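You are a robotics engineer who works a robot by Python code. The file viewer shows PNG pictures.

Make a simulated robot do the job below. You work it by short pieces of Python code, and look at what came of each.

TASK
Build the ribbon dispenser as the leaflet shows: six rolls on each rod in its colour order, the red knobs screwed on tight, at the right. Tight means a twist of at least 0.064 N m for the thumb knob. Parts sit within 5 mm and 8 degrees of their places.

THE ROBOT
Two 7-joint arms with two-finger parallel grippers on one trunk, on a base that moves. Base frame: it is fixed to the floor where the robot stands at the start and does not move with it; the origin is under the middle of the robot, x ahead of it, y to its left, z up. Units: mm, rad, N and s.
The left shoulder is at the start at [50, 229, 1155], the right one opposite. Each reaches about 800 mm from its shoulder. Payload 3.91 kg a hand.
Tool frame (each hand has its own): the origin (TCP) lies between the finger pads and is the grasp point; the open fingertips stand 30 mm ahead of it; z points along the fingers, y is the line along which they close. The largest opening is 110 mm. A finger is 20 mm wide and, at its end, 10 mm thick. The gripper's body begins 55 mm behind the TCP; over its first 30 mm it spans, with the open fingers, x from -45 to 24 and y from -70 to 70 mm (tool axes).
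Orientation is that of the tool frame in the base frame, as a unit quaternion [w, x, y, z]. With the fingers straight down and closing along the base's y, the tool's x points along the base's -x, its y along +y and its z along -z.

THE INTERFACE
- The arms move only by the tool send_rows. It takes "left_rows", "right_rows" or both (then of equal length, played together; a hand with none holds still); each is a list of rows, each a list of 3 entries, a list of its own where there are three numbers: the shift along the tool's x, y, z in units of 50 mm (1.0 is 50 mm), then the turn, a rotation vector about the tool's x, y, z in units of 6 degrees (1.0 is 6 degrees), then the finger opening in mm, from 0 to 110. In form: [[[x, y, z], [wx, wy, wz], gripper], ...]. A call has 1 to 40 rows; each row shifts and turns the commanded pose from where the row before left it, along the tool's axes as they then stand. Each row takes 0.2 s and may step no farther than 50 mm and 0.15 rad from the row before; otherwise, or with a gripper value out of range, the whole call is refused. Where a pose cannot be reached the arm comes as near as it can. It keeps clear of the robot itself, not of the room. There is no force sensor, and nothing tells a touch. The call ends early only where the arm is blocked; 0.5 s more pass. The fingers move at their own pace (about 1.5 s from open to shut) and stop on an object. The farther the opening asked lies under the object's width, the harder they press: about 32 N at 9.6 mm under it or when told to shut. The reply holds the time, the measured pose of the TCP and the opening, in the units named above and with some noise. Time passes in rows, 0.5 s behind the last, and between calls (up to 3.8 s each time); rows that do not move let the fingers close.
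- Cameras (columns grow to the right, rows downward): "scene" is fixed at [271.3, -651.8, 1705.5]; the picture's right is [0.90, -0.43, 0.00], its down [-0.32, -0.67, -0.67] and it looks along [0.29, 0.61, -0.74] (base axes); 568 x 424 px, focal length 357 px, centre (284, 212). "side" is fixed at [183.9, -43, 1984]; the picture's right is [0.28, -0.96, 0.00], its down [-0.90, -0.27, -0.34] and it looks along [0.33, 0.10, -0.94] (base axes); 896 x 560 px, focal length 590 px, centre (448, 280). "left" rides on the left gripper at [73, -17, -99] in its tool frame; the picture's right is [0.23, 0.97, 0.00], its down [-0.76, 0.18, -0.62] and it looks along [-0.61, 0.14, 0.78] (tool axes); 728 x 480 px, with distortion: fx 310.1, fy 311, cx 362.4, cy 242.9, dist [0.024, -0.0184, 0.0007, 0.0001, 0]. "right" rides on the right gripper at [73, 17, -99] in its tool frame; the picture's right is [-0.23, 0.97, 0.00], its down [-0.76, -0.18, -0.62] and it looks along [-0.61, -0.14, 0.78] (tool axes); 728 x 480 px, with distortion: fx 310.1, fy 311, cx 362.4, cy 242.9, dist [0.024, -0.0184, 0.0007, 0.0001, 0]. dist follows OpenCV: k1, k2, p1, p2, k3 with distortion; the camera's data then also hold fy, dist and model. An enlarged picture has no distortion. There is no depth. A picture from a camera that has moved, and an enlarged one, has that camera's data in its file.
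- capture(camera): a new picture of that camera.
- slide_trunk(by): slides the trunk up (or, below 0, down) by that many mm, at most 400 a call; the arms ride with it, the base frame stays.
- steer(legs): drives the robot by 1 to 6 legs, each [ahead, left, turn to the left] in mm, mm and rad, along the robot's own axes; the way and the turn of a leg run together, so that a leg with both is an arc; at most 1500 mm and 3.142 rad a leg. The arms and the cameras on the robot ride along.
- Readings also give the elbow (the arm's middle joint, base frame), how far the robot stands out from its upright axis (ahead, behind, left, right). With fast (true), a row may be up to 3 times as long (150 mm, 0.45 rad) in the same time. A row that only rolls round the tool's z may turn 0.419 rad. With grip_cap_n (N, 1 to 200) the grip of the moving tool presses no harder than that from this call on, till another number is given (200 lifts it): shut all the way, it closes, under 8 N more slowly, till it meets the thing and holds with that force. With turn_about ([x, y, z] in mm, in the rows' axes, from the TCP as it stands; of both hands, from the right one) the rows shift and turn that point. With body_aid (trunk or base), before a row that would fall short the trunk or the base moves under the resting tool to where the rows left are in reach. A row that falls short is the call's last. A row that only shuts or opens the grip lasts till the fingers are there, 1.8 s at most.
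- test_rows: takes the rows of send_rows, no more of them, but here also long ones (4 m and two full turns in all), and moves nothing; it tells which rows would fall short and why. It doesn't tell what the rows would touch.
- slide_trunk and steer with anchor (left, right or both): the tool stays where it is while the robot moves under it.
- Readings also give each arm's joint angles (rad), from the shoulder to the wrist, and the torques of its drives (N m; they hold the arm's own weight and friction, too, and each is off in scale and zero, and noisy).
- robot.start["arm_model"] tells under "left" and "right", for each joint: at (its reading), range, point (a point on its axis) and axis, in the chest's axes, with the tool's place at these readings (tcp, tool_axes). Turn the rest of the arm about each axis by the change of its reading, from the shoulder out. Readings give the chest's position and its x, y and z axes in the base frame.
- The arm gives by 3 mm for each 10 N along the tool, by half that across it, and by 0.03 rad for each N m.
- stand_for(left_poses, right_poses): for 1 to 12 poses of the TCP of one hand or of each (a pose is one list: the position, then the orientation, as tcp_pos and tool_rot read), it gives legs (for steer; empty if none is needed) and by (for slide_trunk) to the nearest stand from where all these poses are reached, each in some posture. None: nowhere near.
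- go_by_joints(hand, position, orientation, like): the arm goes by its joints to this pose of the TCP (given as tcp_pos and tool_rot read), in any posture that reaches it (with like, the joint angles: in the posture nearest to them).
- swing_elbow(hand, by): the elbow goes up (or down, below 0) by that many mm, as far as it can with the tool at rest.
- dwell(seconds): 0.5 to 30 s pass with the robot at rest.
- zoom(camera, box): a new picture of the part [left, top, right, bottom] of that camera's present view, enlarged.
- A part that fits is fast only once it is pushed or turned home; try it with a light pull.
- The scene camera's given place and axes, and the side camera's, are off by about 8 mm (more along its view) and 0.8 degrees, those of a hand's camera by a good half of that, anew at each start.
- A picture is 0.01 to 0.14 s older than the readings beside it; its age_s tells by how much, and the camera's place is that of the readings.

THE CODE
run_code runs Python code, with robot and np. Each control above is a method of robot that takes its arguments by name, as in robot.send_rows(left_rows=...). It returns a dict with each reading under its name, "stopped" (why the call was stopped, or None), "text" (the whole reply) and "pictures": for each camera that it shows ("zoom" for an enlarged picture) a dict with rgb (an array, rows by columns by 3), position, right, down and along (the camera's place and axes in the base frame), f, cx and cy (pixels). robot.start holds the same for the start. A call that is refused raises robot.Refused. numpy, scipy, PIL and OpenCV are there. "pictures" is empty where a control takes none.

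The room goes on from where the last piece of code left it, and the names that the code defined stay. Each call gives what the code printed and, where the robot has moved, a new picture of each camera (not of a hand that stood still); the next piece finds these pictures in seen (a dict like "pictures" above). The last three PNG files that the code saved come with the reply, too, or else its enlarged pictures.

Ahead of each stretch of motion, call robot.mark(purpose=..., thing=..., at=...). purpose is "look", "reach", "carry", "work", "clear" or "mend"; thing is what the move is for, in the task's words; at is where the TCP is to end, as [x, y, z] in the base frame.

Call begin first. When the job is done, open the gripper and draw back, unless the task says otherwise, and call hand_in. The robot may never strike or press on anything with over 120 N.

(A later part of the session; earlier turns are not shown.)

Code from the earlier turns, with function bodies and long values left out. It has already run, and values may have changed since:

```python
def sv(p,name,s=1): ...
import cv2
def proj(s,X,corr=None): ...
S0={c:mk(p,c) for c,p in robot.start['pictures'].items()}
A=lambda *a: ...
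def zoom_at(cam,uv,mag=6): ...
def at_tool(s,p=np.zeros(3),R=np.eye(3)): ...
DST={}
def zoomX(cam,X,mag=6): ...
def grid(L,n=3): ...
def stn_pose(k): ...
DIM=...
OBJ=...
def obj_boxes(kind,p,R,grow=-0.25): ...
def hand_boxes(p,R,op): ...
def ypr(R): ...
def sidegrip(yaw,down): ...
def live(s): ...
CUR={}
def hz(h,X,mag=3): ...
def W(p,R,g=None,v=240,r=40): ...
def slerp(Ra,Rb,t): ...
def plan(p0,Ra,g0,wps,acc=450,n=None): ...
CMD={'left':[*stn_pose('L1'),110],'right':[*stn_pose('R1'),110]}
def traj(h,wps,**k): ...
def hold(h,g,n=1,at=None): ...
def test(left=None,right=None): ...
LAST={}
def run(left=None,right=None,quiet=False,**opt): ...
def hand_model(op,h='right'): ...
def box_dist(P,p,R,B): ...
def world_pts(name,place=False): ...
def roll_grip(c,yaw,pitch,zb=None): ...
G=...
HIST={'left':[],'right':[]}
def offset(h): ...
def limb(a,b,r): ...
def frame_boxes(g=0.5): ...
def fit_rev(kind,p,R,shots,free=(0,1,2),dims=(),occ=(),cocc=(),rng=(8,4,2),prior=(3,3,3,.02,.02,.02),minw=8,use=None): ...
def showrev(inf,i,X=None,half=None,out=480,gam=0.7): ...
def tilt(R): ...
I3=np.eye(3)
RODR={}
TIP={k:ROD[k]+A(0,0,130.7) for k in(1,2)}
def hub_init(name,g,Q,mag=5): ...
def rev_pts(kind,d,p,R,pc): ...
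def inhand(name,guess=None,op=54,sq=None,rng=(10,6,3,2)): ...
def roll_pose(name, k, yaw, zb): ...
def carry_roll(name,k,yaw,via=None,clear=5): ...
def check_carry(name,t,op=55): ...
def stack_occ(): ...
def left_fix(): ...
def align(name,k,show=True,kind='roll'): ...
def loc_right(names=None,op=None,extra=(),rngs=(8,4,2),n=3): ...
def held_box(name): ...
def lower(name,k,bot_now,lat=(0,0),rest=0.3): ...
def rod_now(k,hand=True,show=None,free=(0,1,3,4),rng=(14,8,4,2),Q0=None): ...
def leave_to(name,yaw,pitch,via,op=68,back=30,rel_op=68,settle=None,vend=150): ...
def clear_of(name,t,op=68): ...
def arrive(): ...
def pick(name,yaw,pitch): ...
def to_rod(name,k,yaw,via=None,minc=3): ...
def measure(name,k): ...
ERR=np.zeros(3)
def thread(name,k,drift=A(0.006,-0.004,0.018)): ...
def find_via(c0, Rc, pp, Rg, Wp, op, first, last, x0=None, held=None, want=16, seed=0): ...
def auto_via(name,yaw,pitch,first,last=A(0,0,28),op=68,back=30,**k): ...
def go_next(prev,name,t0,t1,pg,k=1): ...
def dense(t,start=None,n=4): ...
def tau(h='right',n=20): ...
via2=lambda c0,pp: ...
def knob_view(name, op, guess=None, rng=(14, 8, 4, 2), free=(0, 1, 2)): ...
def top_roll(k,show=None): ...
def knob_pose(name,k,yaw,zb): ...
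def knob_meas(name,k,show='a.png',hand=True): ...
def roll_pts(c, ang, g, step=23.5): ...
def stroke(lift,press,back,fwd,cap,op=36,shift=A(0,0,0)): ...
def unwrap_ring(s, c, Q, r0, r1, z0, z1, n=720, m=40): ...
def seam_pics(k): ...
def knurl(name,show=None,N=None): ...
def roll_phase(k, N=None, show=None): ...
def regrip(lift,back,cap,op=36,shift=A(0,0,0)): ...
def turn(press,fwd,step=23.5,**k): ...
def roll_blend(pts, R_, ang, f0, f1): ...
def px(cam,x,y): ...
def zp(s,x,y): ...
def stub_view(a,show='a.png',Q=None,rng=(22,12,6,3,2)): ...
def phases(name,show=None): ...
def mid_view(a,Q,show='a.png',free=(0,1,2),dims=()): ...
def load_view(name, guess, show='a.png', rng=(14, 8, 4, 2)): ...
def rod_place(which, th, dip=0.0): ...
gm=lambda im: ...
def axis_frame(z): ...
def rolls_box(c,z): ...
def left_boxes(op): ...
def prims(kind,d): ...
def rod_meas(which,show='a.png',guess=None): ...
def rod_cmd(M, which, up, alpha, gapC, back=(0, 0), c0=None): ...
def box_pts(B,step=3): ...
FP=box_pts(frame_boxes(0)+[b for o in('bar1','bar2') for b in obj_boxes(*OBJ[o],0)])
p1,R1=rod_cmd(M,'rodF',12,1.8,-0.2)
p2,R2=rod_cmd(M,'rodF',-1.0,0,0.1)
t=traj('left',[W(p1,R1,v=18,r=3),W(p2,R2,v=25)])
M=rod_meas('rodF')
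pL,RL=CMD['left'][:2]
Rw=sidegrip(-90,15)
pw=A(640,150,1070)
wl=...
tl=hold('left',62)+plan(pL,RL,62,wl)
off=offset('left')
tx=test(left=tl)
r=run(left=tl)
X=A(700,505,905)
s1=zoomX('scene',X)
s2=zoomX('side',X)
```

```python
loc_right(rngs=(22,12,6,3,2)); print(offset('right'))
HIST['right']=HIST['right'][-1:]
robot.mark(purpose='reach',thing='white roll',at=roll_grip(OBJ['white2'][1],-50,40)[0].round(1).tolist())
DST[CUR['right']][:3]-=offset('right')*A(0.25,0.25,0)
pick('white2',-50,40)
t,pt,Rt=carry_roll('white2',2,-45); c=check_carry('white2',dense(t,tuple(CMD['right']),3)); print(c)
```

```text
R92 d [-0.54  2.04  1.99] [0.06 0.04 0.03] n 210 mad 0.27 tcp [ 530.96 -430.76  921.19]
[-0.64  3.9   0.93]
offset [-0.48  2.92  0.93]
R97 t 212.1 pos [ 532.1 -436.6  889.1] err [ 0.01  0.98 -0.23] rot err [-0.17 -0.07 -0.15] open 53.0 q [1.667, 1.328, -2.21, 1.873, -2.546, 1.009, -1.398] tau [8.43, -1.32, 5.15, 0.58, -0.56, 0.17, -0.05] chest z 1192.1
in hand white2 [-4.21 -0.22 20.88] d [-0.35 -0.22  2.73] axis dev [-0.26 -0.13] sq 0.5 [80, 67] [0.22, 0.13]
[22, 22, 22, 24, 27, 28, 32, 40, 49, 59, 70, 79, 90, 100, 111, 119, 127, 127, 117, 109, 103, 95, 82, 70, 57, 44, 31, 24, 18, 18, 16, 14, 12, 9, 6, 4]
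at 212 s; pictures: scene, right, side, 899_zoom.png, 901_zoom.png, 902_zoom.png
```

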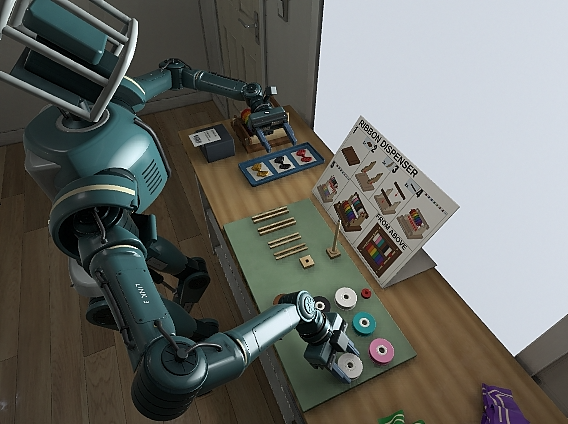

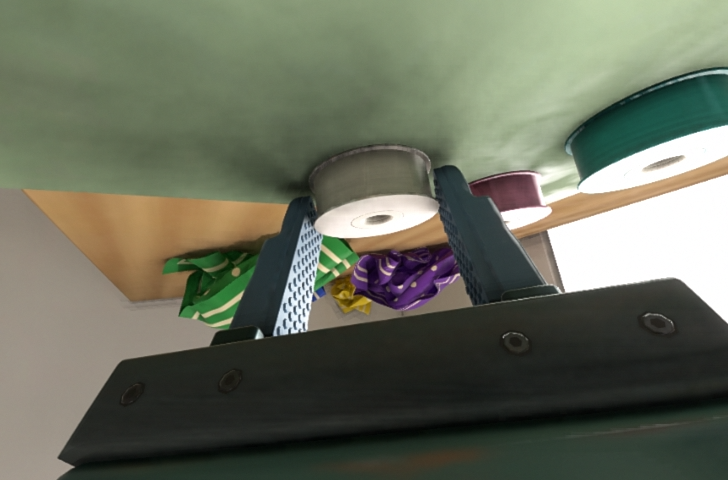

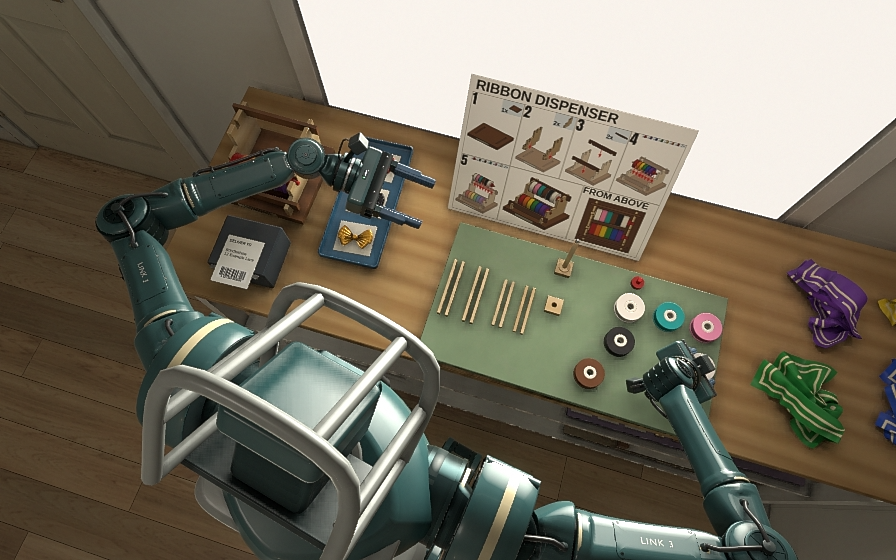

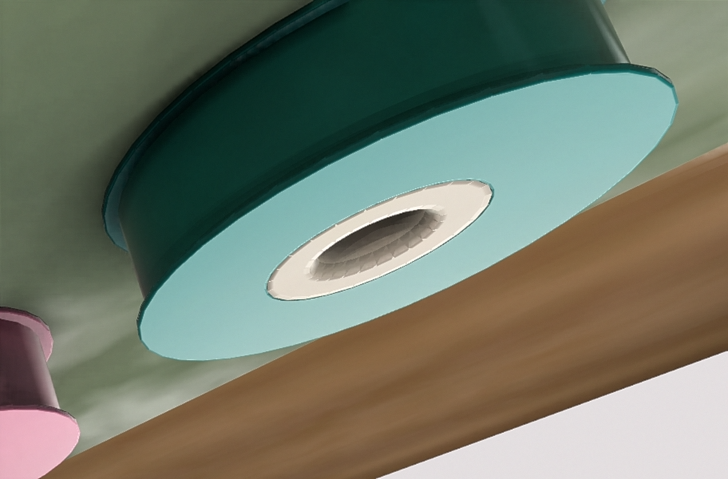

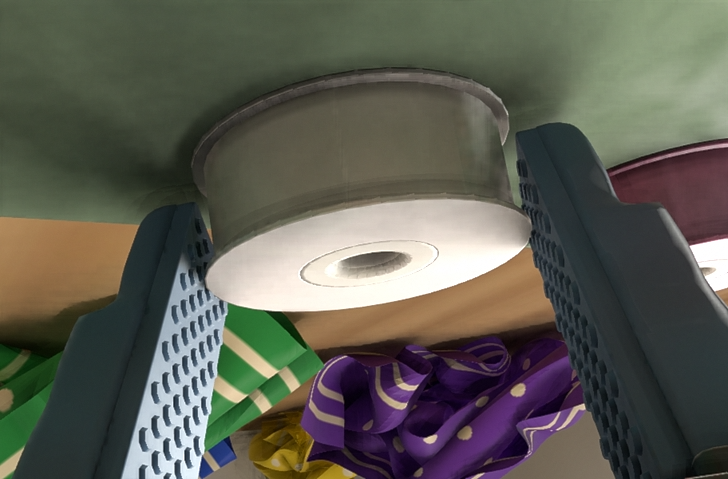

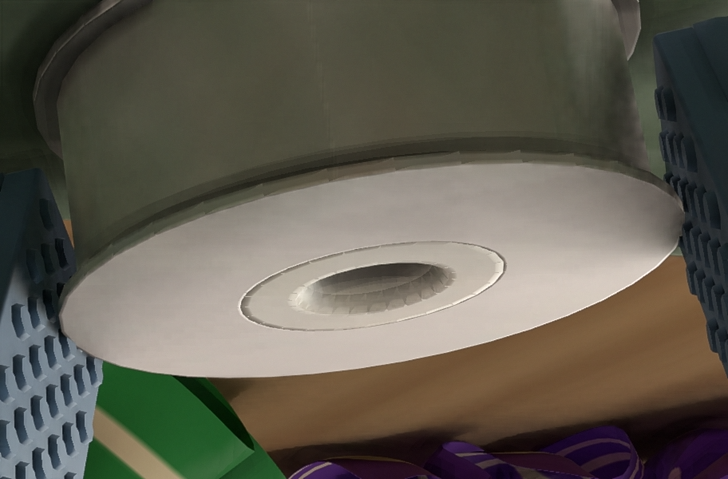

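```python
print(G['red'][0],G['orange'][0])
es=to_rod('white2',2,-45)
```

```text
[-4.28  0.11 18.7 ] [-6.88 -0.38 23.21]
[22, 28, 49, 79, 111, 127, 103, 70, 31, 18, 12, 4] every row is in reach end clear 12.292745926857975
R98 t 214.9 pos [ 662.7 -144.5 1044.5] err [ 0.62 -2.5  -0.98] rot err [-0.01  0.19 -0.1 ] open 52.2 q [1.798, 0.531, -1.869, 1.777, -2.077, 1.574, -1.234] tau [13.66, 0.26, 5.69, -0.87, -0.7, 0.11, -0.05] chest z 1194.5
in hand white2 [-5.24 -0.42 22.54] d [-1.03 -0.2   1.67] axis dev [-0.31 -0.04] sq 0.4 [81, 69] [0.23, 0.13]
outside cams: roll-tip [-2.27 -0.62  6.06] tilt [ 0.04 -0.14] [53, 5, 43] [0.53, 0.52, 0.38] | tip moved [ 0.01 -0.26 -0.  ] [65, 0, 23]
hand cam:     roll-tip [ 0.85 -4.69  6.06] [19, 36] [0.1, 0.25]
R98 d [-1.36  0.43  1.13] [-0.09  0.   -0.  ] n 199 mad 0.26 tcp [ 661.34 -144.07 1045.63]
by standing rolls [ 0.39 -3.68  4.51] [-0.06  0.29]
err [-0.35 -3.    5.54] spread [3.12 4.07 1.55]
at 215 s; pictures: scene, right, side, a.png
```

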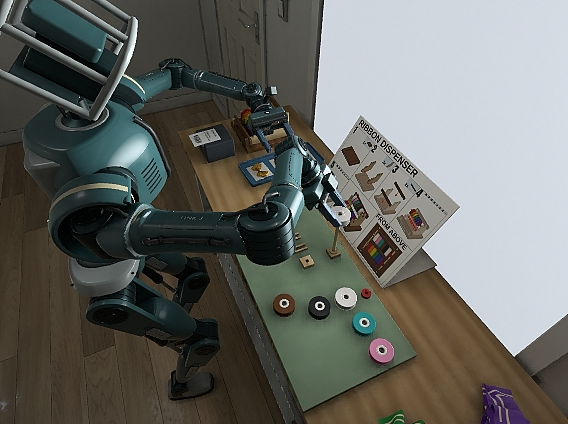

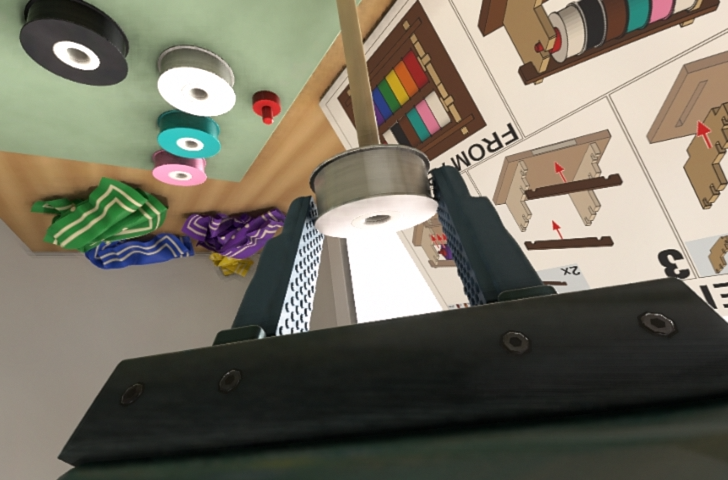

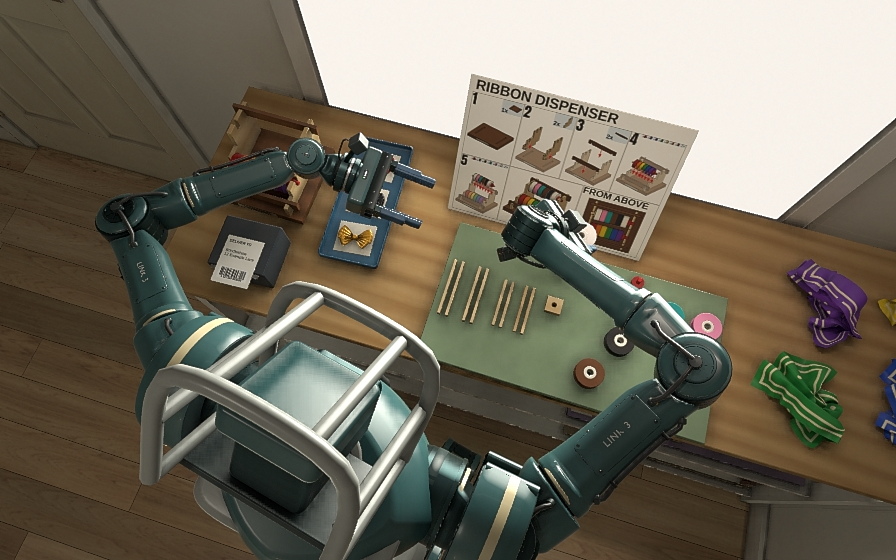

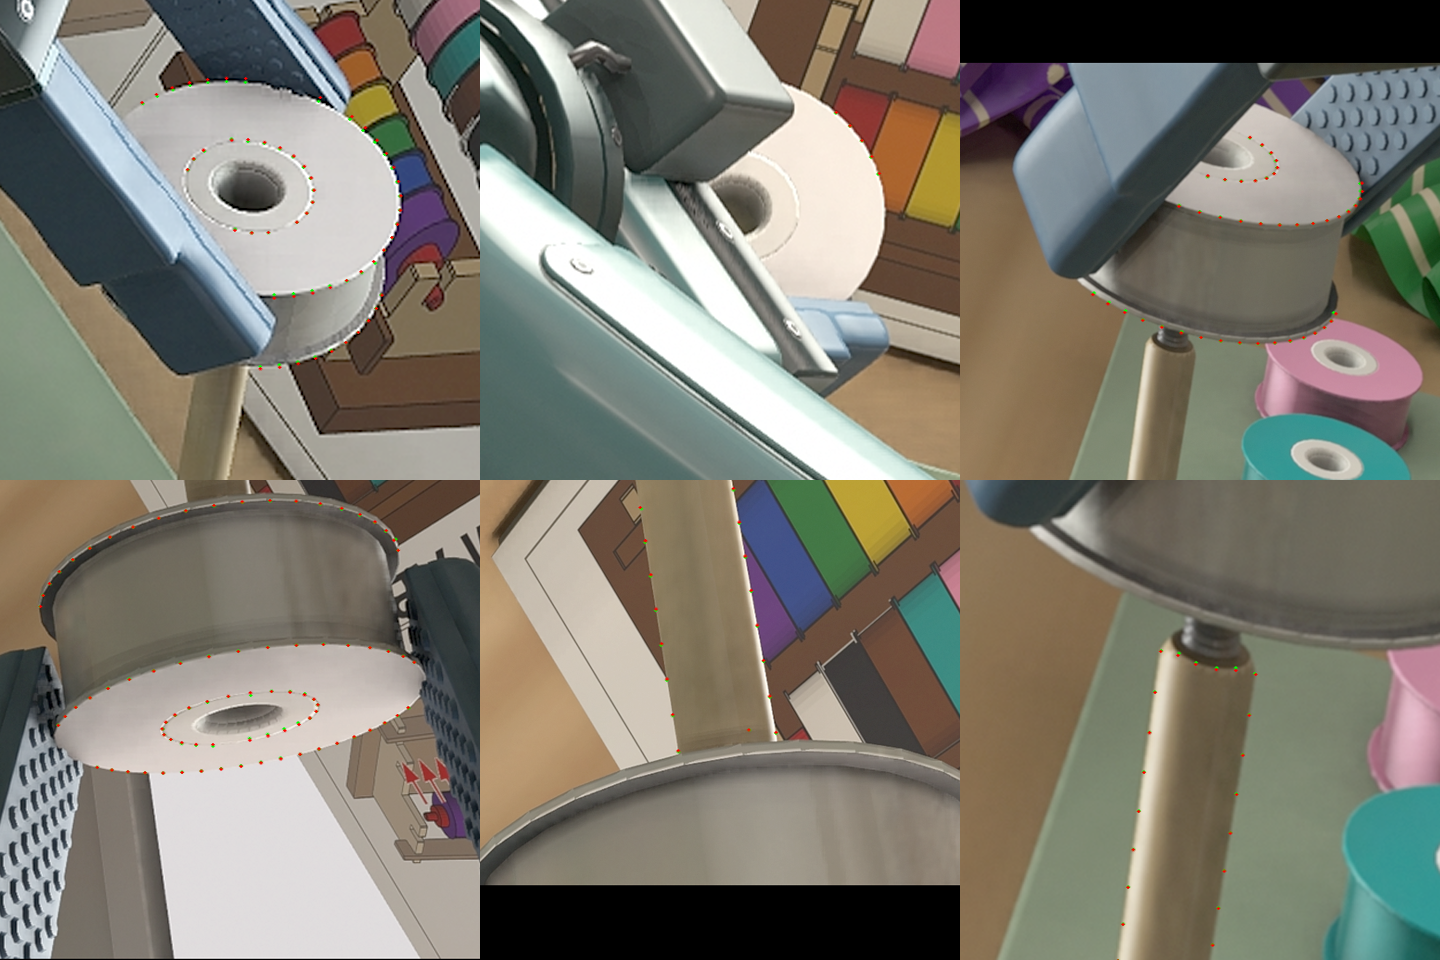

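```python
def joint_roll(name,k,show='a.png'):
    # roll pose from the outside cameras and the hand camera (hand placed on the standing things), one squeeze for all
    op=LAST['right_opening']; p_,R_=stn_pose(CUR['right']); g,Qg=G[name]; q0,Q0=p_+R_@g,R_@Qg
    hb=[(p_,R_,lo-1,hi+1) for lo,hi in hand_model(op)]
    sh=[zoomX('scene',q0-A(0,0,15)),zoomX('side',q0-A(0,0,15)),live(hz('left',q0-A(0,0,25),6))]
    arm=[limb(A(*LAST['right_elbow']),p_-R_[:,2]*190,38)]
    DIM['roll']['sq']=max(0,55.6-op-1.2)
    q,Q,d,inf=fit_rev('roll',q0,Q0,sh,free=range(5),dims=['sq'],occ=hb+arm,rng=(22,12,6,3,2),prior=(4,4,4,.005,.005,.005))
    print('outside',q+Q@A(0,0,-19.8)-TIP[k],tilt(Q),'sq %.2f'%d['sq'],inf['n'],inf['mad'],'in tool',R_.T@(q-p_))
    sh2=sh+[live(hz('right',q+Q@A(0,0,-6),2.6))]; DIM['roll']['sq']=d['sq']
    q2,Q2,d,inf2=fit_rev('roll',q,Q,sh2,free=range(5),dims=['sq'],occ=hb[:3]+hb[4:]+arm,rng=(8,4,2),prior=(4,4,4,.005,.005,.005))
    print('all    ',q2+Q2@A(0,0,-19.8)-TIP[k],tilt(Q2),'sq %.2f'%d['sq'],inf2['n'],inf2['mad'],'in tool',R_.T@(q2-p_))
    if show: sv(grid([showrev(inf2,i,q2-A(0,0,12),40) for i in range(4)],2),show)
    return (q,Q),(q2,Q2)
(qa,Qa),(qb,Qb)=joint_roll('white2',2)
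```

```text
outside [-2.41 -1.03  6.03] [0.16 0.01] sq 2.13 [52, 7, 44] [0.16, 0.19, 0.23] in tool [-3.34 -0.56 18.99]
all     [-2.23 -0.74  5.82] [ 0.32 -0.33] sq 2.11 [53, 7, 43, 77] [0.18, 0.17, 0.58, 0.8] in tool [-3.24 -0.26 19.18]
at 215 s; pictures: a.png
```

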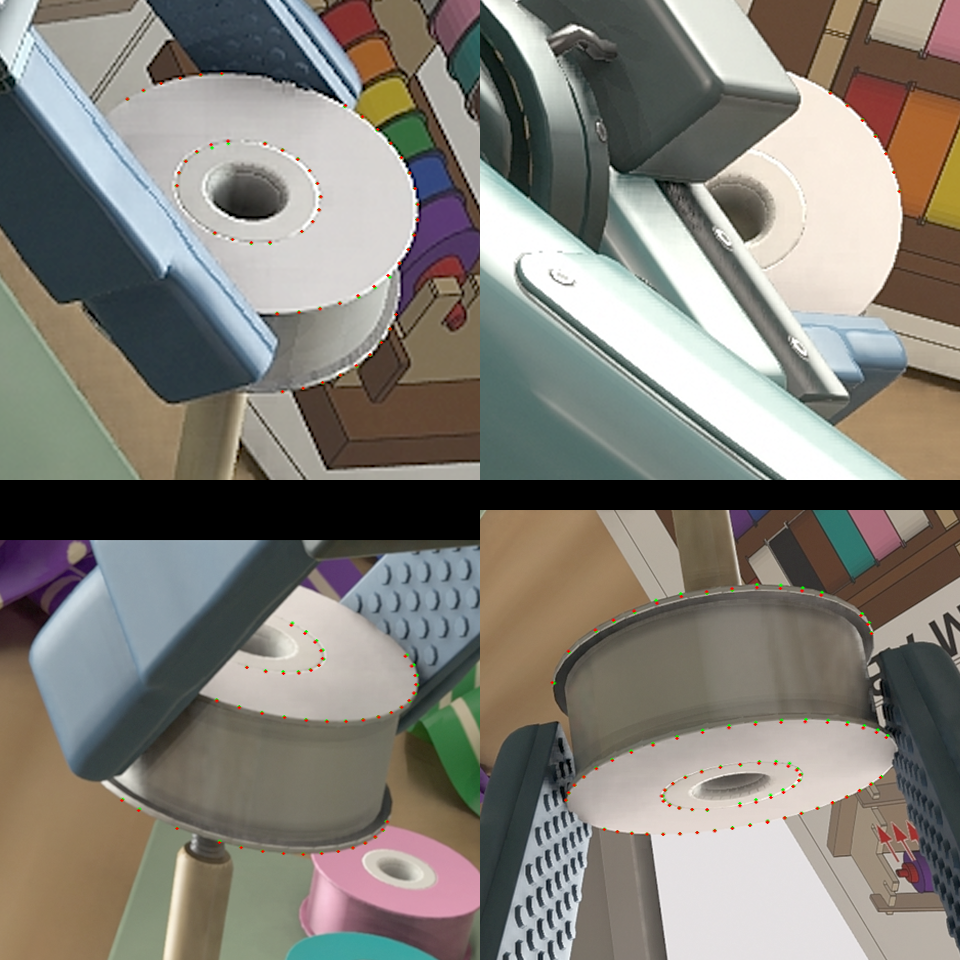

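```python
p_,R_=stn_pose(CUR['right']); G['white2']=(R_.T@((qa+qb)/2-p_),R_.T@slerp(Qa,Qb,0.5)); ERR[:]=A(-2.3,-0.85,5.9)*A(0.95,0.95,1)
_inh=inhand
def inhand(name,guess=None,op=54,sq=None,rng=(10,6,3,2)):
    g,Q=guess or G[name]; s=[at_tool(zoom_at('right',proj(at_tool(S0['right']),g+Q@A(0,0,-6)),m)) for m in(2.6,5)]
    B=hand_boxes(np.zeros(3),I3,op+1); DIM['roll']['sq']=max(0,55.6-op-1.1)*0.9
    low=Q[0,2]<-0.3   # side-on view: depth and squeeze cannot be told apart
    q,Q2,d,inf=fit_rev('roll',g,Q,s,free=range(6),dims=[] if low else ['sq'],occ=B[:1]+B[2:],rng=rng,prior=(3,3,3,.02,.02,.02))
    z=Q2[:,2]; y=A(0,1,0)-z*z[1]; y/=np.linalg.norm(y); Q2=np.stack([np.cross(y,z),y,z],1)
    print('in hand',name,q,'d',q-g,'axis dev',np.degrees(Q.T@Q2[:,2])[:2],'sq %.1f'%d['sq'],inf['n'],inf['mad'],low); G[name]=(q,Q2); DIM['roll']['sq']=d['sq']; return inf
q=thread('white2',2,drift=A(0.002,-0.002,0.010))
```

```text
R99 t 216.9 pos [ 665.5 -142.4  907.7] err [ 1.41 -1.59  0.19] rot err [-0.41  0.08 -0.22] open 52.3 q [1.546, 0.452, -1.998, 1.656, -2.306, 1.419, -1.082] tau [11.83, -1.8, 4.34, 0.44, -0.14, -0.46, 0.06] chest z 1195.4
in hand white2 [-3.01 -0.03 19.03] d [ 0.28  0.38 -0.06] axis dev [-0.22  0.21] sq 2.0 [71, 59] [0.2, 0.18] True
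roll over its place [ 0.01  0.76 -0.01] [-0.18  0.22] [49, 6, 12] [0.17, 0.22, 0.15]
at 217 s; pictures: scene, right, side, b.png
```

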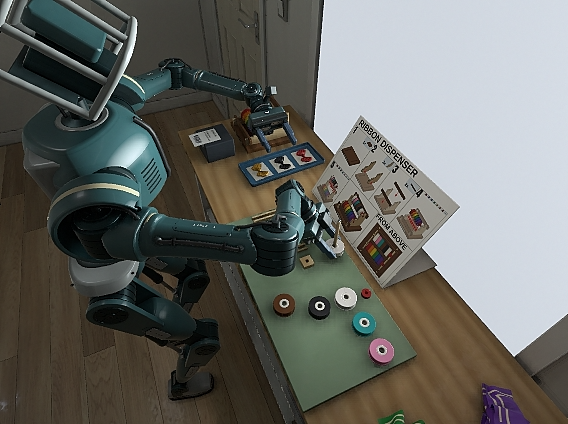

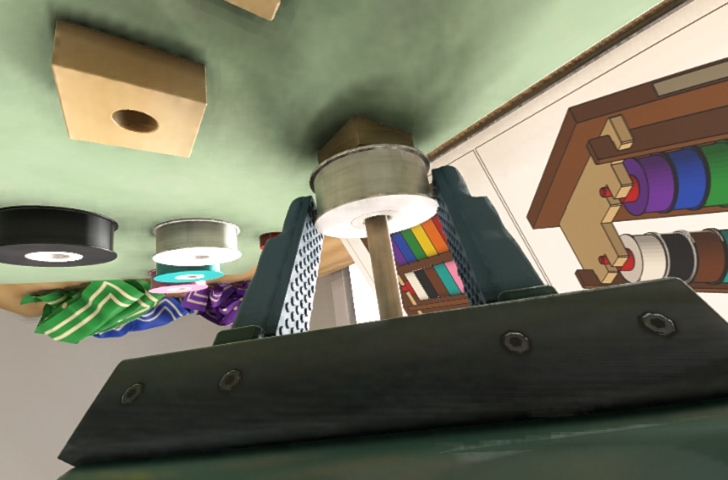

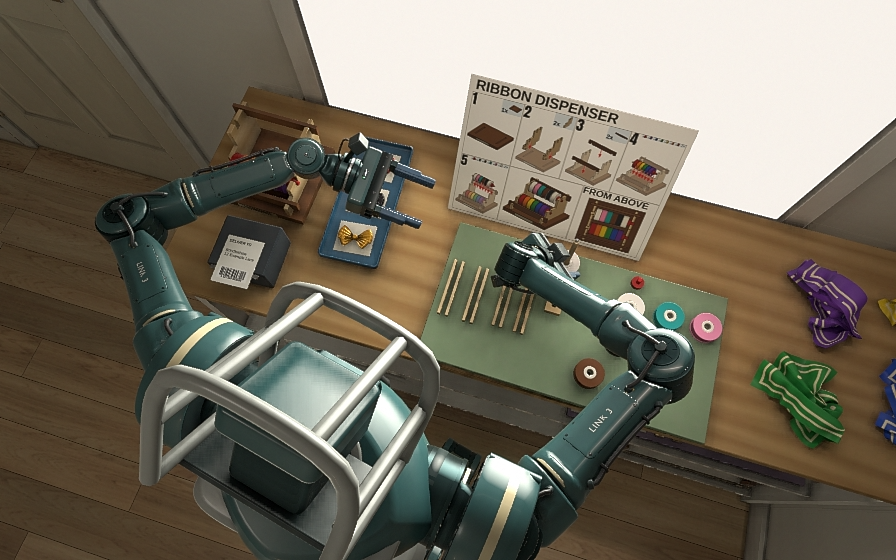

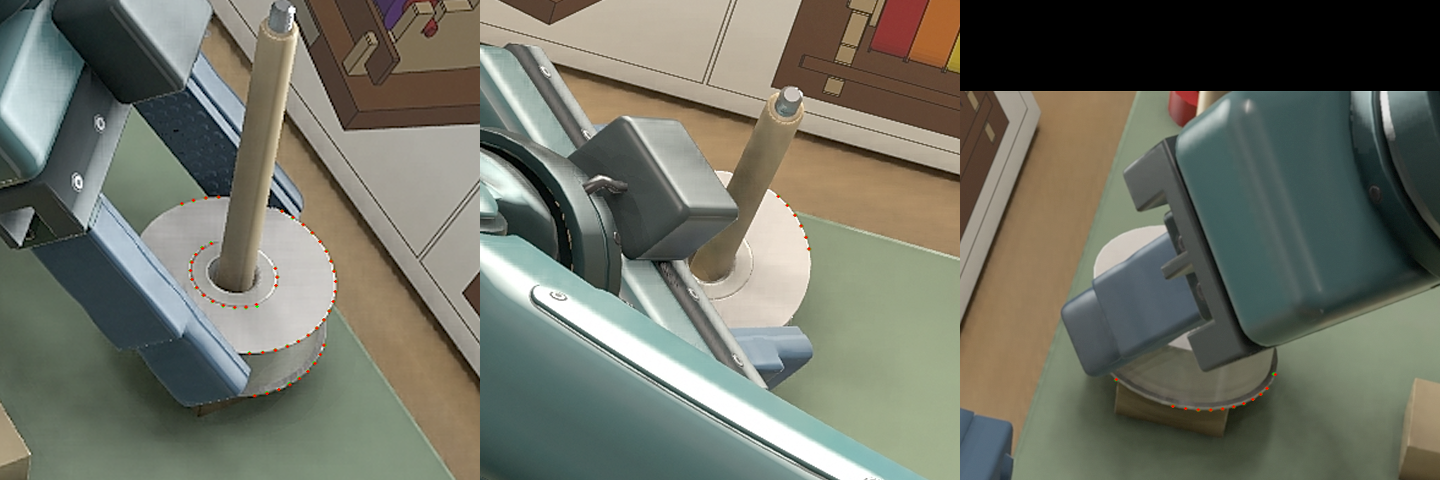

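```python
c0,Rc=CMD['right'][:2]
via=auto_via('pink',-72,40,-Rc[:,2]*48)
t0,t1,pg=leave_to('pink',-72,40,via)
c=clear_of('pink',dense(t1,t0[-1],3)); print(c); print([p.round(0).tolist() for p,_,_ in t1]); tx=test(right=t0+t1); print(tx)
assert min(c[6:])>12 and 'every' in tx
go_next('white2','pink',t0,t1,pg,2)
```

```text
[([642.0, -119.0, 944.0], 0.0), ([603.0, -146.0, 951.0], 0.12), ([613.0, -348.0, 949.0], 0.73), ([621.0, -434.0, 948.0], 1.0)]
[3, 3, 3, 5, 10, 16, 16, 17, 18, 9, 13, 19, 14, 17, 25, 32, 39, 40, 40, 39, 41, 42, 40, 40, 39, 41, 46, 44, 43, 43, 41, 39, 37]
[[660.0, -137.0, 914.0], [647.0, -126.0, 935.0], [613.0, -141.0, 949.0], [605.0, -186.0, 951.0], [607.0, -234.0, 950.0], [610.0, -281.0, 950.0], [612.0, -329.0, 950.0], [616.0, -376.0, 949.0], [620.0, -420.0, 948.0], [621.0, -434.0, 929.0], [621.0, -434.0, 920.0]]
every row is in reach
Traceback (most recent call last):
  File "code139", line 5, in <module>
    assert min(c[6:])>12 and 'every' in tx
           ^^^^^^^^^^^^^^^^^^^^^^^^^^^^^^^
AssertionError
at 217 s; pictures: scene, side
```

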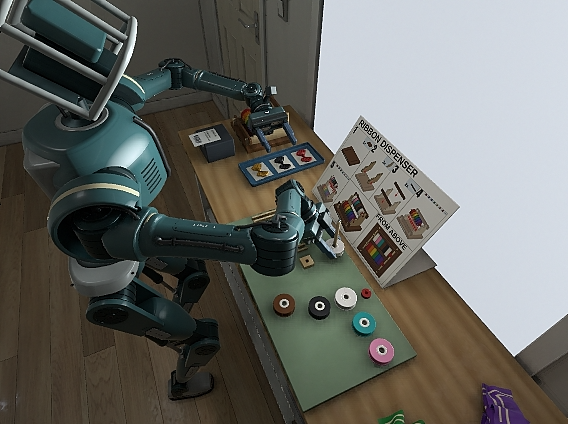

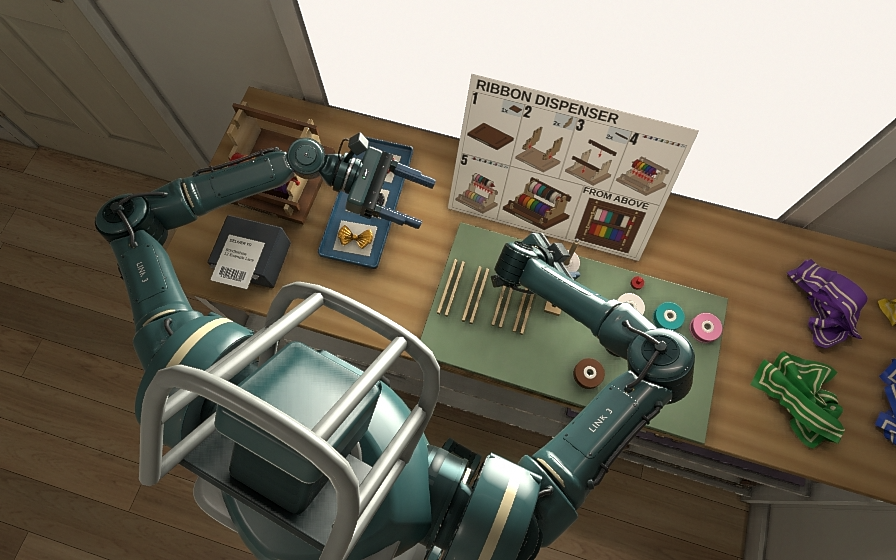

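```python
via=lambda c0,pp:[(c0-Rc[:,2]*50,0,68,25),(A(592,-122,955),0.1,68,30),(A(596,-260,955),0.55,68,50),(pp+A(0,0,28),1,68,22)]
t0,t1,pg=leave_to('pink',-72,40,via)
c=clear_of('pink',dense(t1,t0[-1],3)); print(c); tx=test(right=t0+t1); print(tx)
assert min(c[6:])>13 and 'every' in tx
go_next('white2','pink',t0,t1,pg,2)
```

```text
[3, 3, 3, 4, 8, 14, 20, 27, 35, 29, 24, 25, 25, 28, 24, 26, 32, 38, 44, 45, 44, 44, 43, 44, 42, 41, 41, 40, 41, 46, 44, 43, 42, 41, 39, 37]
every row is in reach
R101 t 220.4 pos [ 622.3 -436.4  920.7] err [ 1.16 -2.06  0.44] rot err [ 0.09 -0.11 -0.03] open 68.3 q [1.597, 0.953, -2.042, 1.468, -2.248, 1.248, -1.253] tau [12.78, -0.18, 5.18, -0.49, -0.69, 0.19, 0.07] chest z 1197.4
R101 d [-1.36  1.73  0.95] [0.02 0.09 0.1 ] n 65 mad 0.21 tcp [ 620.94 -434.67  921.65]
offset [-0.2  -0.32  1.4 ]
rod 2 tip off [ 0.15 -0.09 -0.  ] tilt [-0.02 -0.04] [37, 67, 55] [0.4, 0.25, 0.16]
at 220 s; pictures: scene, right, side, c.png
```

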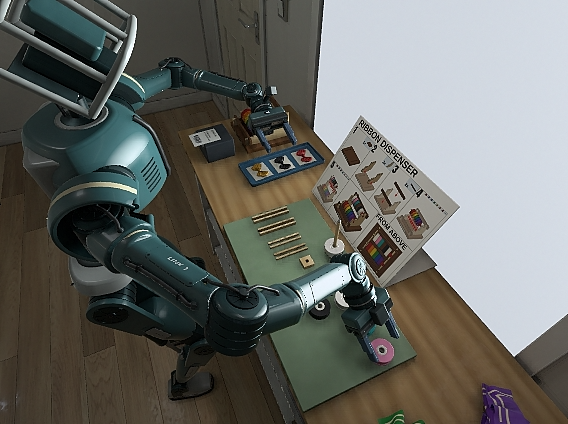

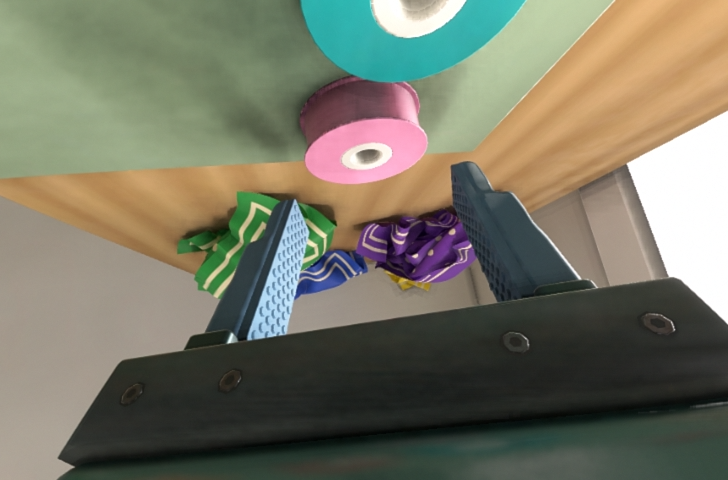

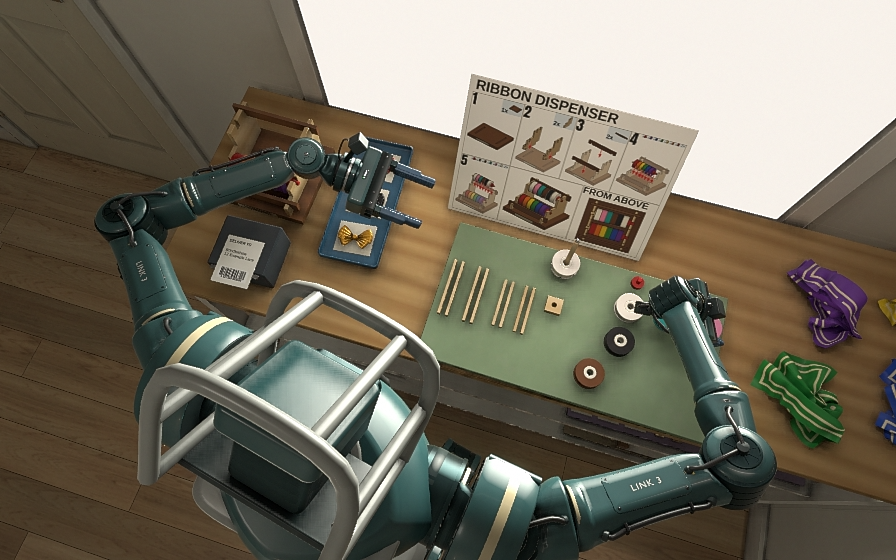

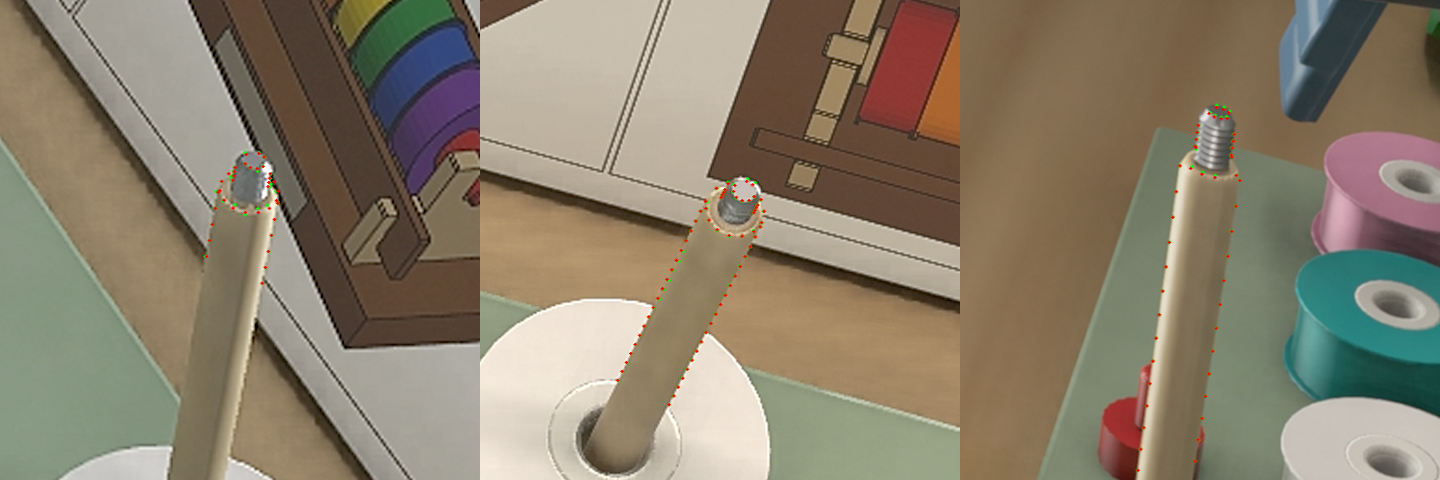

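```python
DST[CUR['right']][2]-=0.4
pick('pink',-72,40)
t,pt,Rt=carry_roll('pink',2,-55); c=check_carry('pink',dense(t,tuple(CMD['right']),3)); print(c); assert min(c[:-3])>=9
es=to_rod('pink',2,-55)
(qa,Qa),(qb,Qb)=joint_roll('pink',2)
```

```text
offset [-0.2  -0.32  1.  ]
R102 t 222.6 pos [ 622.6 -435.1  887.8] err [ 1.26 -1.08 -1.46] rot err [ 0.05 -0.04  0.21] open 53.7 q [1.524, 0.916, -2.051, 1.408, -2.274, 1.192, -1.211] tau [12.97, 0.32, 4.76, -0.95, -0.62, 0.21, -0.03] chest z 1197.4
in hand pink [-5.95 -0.16 18.4 ] d [-2.08 -0.16  0.27] axis dev [-0.15  0.05] sq 0.7 [70, 70] [0.17, 0.14] True
[16, 19, 19, 19, 19, 23, 29, 40, 52, 64, 76, 88, 92, 88, 84, 79, 76, 76, 75, 77, 77, 68, 56, 41, 29, 20, 18, 16, 14, 12, 10, 7, 4]
[19, 23, 52, 88, 84, 76, 77, 41, 18, 12, 4] every row is in reach end clear 11.968050219245283
R103 t 225.3 pos [ 664.8 -141.7 1042.8] err [ 0.19 -1.3   0.37] rot err [-0.03 -0.04  0.04] open 52.1 q [1.792, 0.452, -1.883, 1.686, -2.023, 1.648, -1.101] tau [14.45, 0.47, 5.92, -1.16, -0.66, 0.21, -0.07] chest z 1195.7
in hand pink [-4.95  0.03 16.98] d [ 1.    0.18 -1.43] axis dev [0.18 0.  ] sq 2.2 [77, 65] [0.16, 0.15] True
outside cams: roll-tip [-1.55  0.35  5.88] tilt [ 0.06 -0.  ] [61, 0, 47] [0.29, None, 0.28] | tip moved [-0.14 -0.35 -0.  ] [36, 0, 24]
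hand cam:     roll-tip [-1.43 -0.21  5.87] [18, 41] [0.14, 0.14]
R103 d [-1.05 -0.19 -0.09] [-0.12  0.02  0.04] n 240 mad 0.26 tcp [ 663.75 -141.89 1042.71]
by standing rolls [-1.69 -0.02  5.77] [0.08 0.01]
err [-1.56  0.04  5.84] spread [0.26 0.57 0.11]
outside [-1.63  0.01  5.89] [0.02 0.03] sq 1.80 [61, 10, 48] [0.18, 0.17, 0.22] in tool [-5.02  0.07 16.88]
all     [-1.65  0.03  5.81] [ 0.05 -0.02] sq 1.88 [61, 10, 48, 78] [0.26, 0.37, 0.35, 0.16] in tool [-4.96  0.07 16.93]
at 225 s; pictures: scene, right, side, a.png
```

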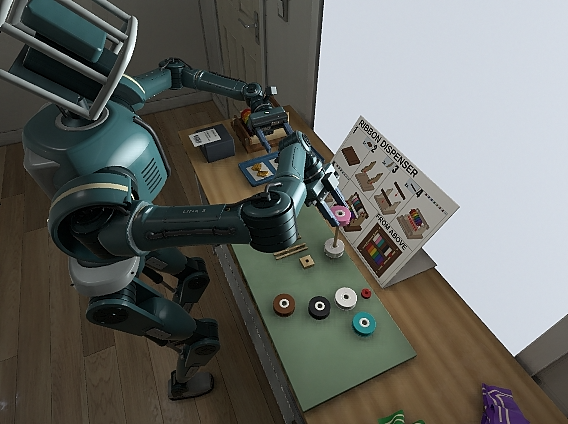

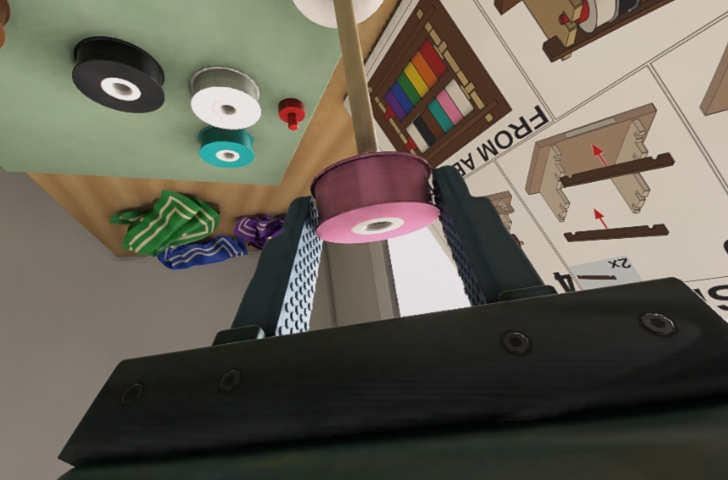

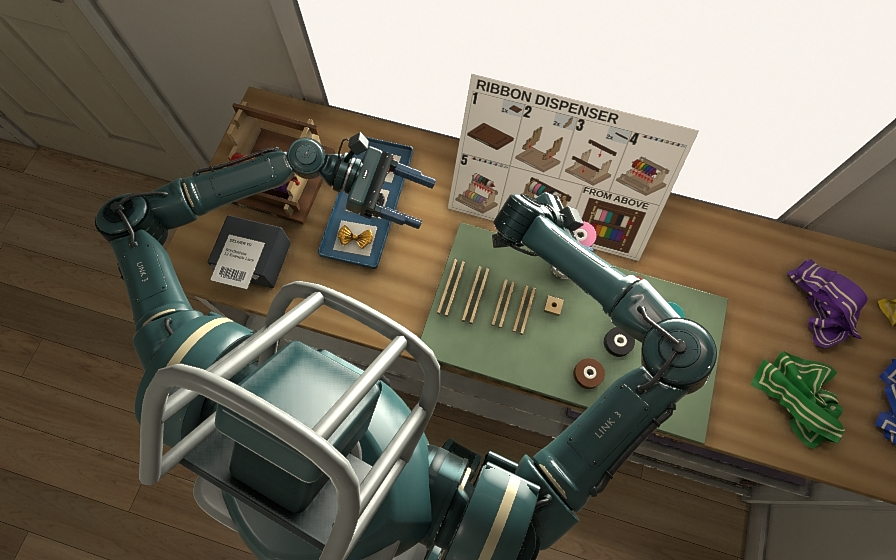

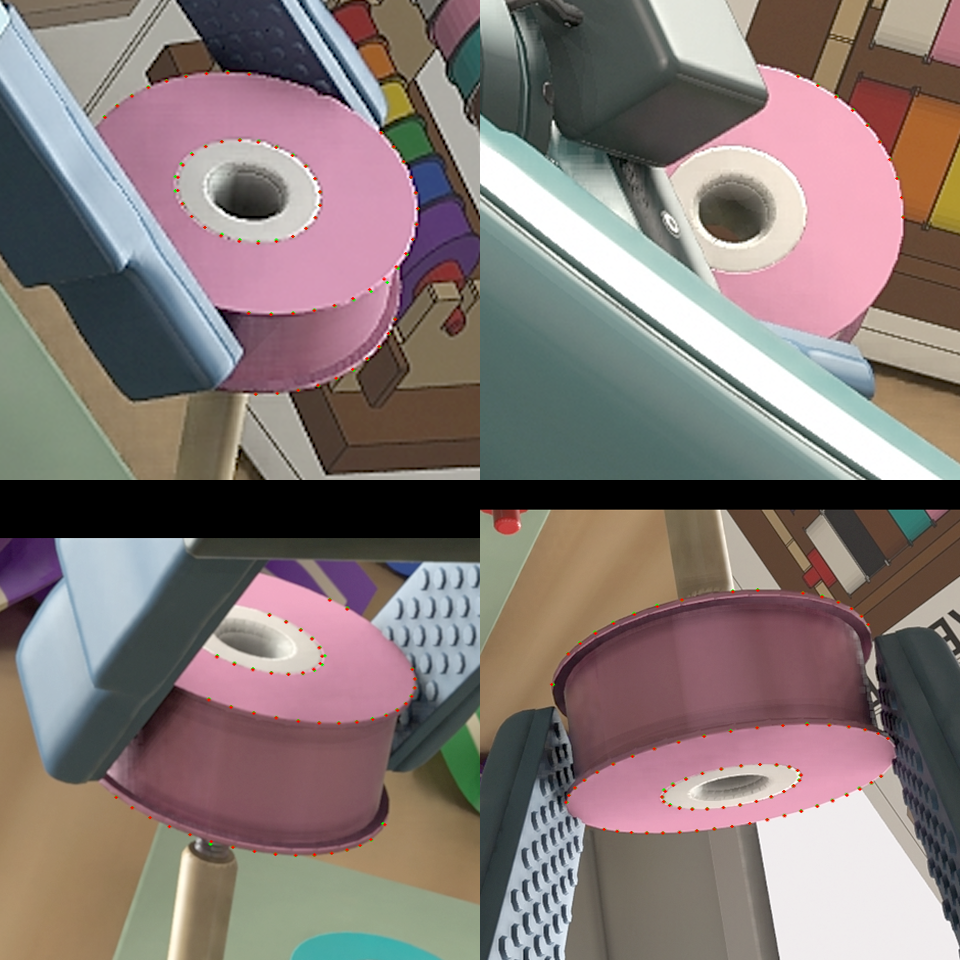

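```python
ERR[:]=A(-1.55,0.03,5.85)
q=thread('pink',2,drift=A(0.002,0.003,0.010))
c0,Rc=CMD['right'][:2]
via=lambda c0,pp:[(c0-Rc[:,2]*48,0,68,25),(A(596,-118,972),0.1,68,30),(A(598,-250,965),0.6,68,50),(pp+A(0,0,28),1,68,22)]
t0,t1,pg=leave_to('teal',-72,40,via)
c=clear_of('teal',dense(t1,t0[-1],3)); print(c); tx=test(right=t0+t1); print(tx)
for nm in('brown','black','white1'):
    Wp=world_pts(nm); print(nm,[(yaw,pitch,int(box_dist(Wp,*roll_grip(OBJ[nm][1],yaw,pitch),hand_model(68)).min())) for pitch in(40,20) for yaw in(-20,-30,-40,-50,-60,-70)])
```

```text
R104 t 227.0 pos [ 666.1 -141.2  925.2] err [ 0.32 -0.51  0.38] rot err [-0.28 -0.2   0.09] open 52.1 q [1.583, 0.394, -1.993, 1.593, -2.196, 1.506, -0.983] tau [13.05, -0.49, 4.59, -0.07, -0.29, 0.03, 0.05] chest z 1195.8
in hand pink [-3.86  0.17 15.27] d [ 1.09  0.15 -1.7 ] axis dev [ 0.45 -0.01] sq 2.2 [74, 60] [0.32, 0.3] True
roll over its place [0.91 0.83 0.14] [ 0.06 -0.14] [58, 1, 13] [0.16, 0.04, 0.62]
[5, 5, 5, 5, 7, 11, 15, 21, 28, 24, 21, 23, 20, 23, 24, 23, 22, 26, 30, 33, 37, 44, 47, 44, 43, 44, 48, 46, 45, 43, 41, 39, 37]
every row is in reach
brown [(-20, 40, 49), (-30, 40, 55), (-40, 40, 49), (-50, 40, 43), (-60, 40, 36), (-70, 40, 29), (-20, 20, 49), (-30, 20, 55), (-40, 20, 49), (-50, 20, 43), (-60, 20, 36), (-70, 20, 29)]
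black [(-20, 40, 32), (-30, 40, 26), (-40, 40, 20), (-50, 40, 12), (-60, 40, 6), (-70, 40, 1), (-20, 20, 32), (-30, 20, 26), (-40, 20, 19), (-50, 20, 12), (-60, 20, 6), (-70, 20, 1)]
white1 [(-20, 40, 37), (-30, 40, 31), (-40, 40, 25), (-50, 40, 18), (-60, 40, 11), (-70, 40, 4), (-20, 20, 37), (-30, 20, 31), (-40, 20, 24), (-50, 20, 18), (-60, 20, 11), (-70, 20, 4)]
at 227 s; pictures: scene, right, side, b.png
```

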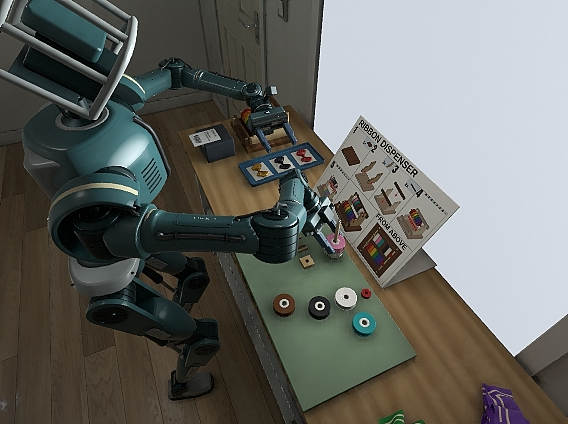

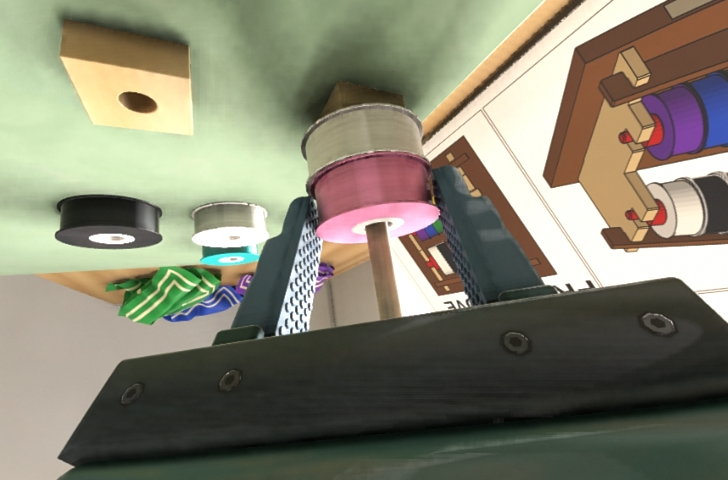

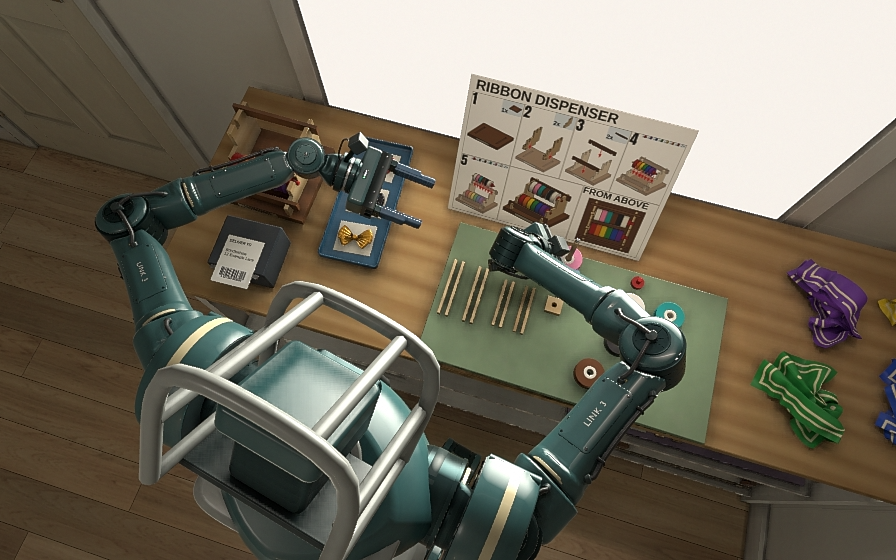

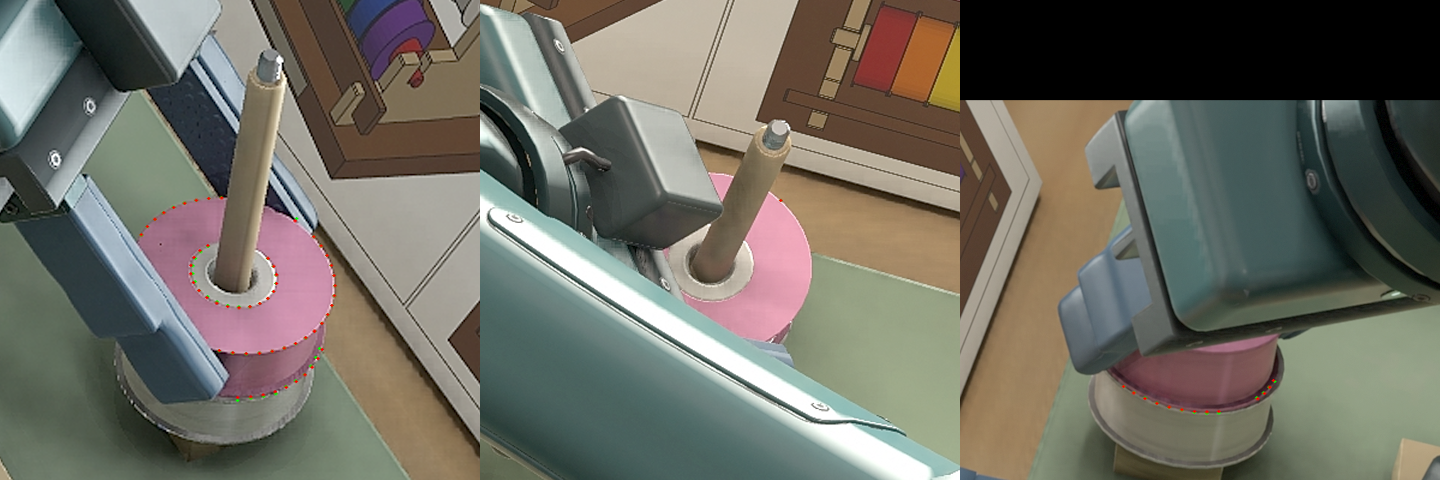

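```python
go_next('pink','teal',t0,t1,pg,2)
```

```text
R106 t 230.3 pos [ 624.2 -362.7  920.2] err [ 0.97 -1.98 -0.06] rot err [-0.09 -0.17 -0.1 ] open 68.4 q [1.639, 0.848, -2.086, 1.592, -2.22, 1.368, -1.08] tau [12.66, -0.1, 5.01, -0.71, -0.63, 0.25, 0.01] chest z 1193.3
R106 d [-0.58  1.64  0.67] [ 0.21  0.08 -0.  ] n 60 mad 0.26 tcp [ 623.62 -361.06  920.87]
offset [ 0.39 -0.34  0.62]
rod 2 tip off [ 0.05  0.12 -0.  ] tilt [ 0.02 -0.04] [0, 55, 46] [None, 0.22, 0.11]
at 230 s; pictures: scene, right, side, c.png
```

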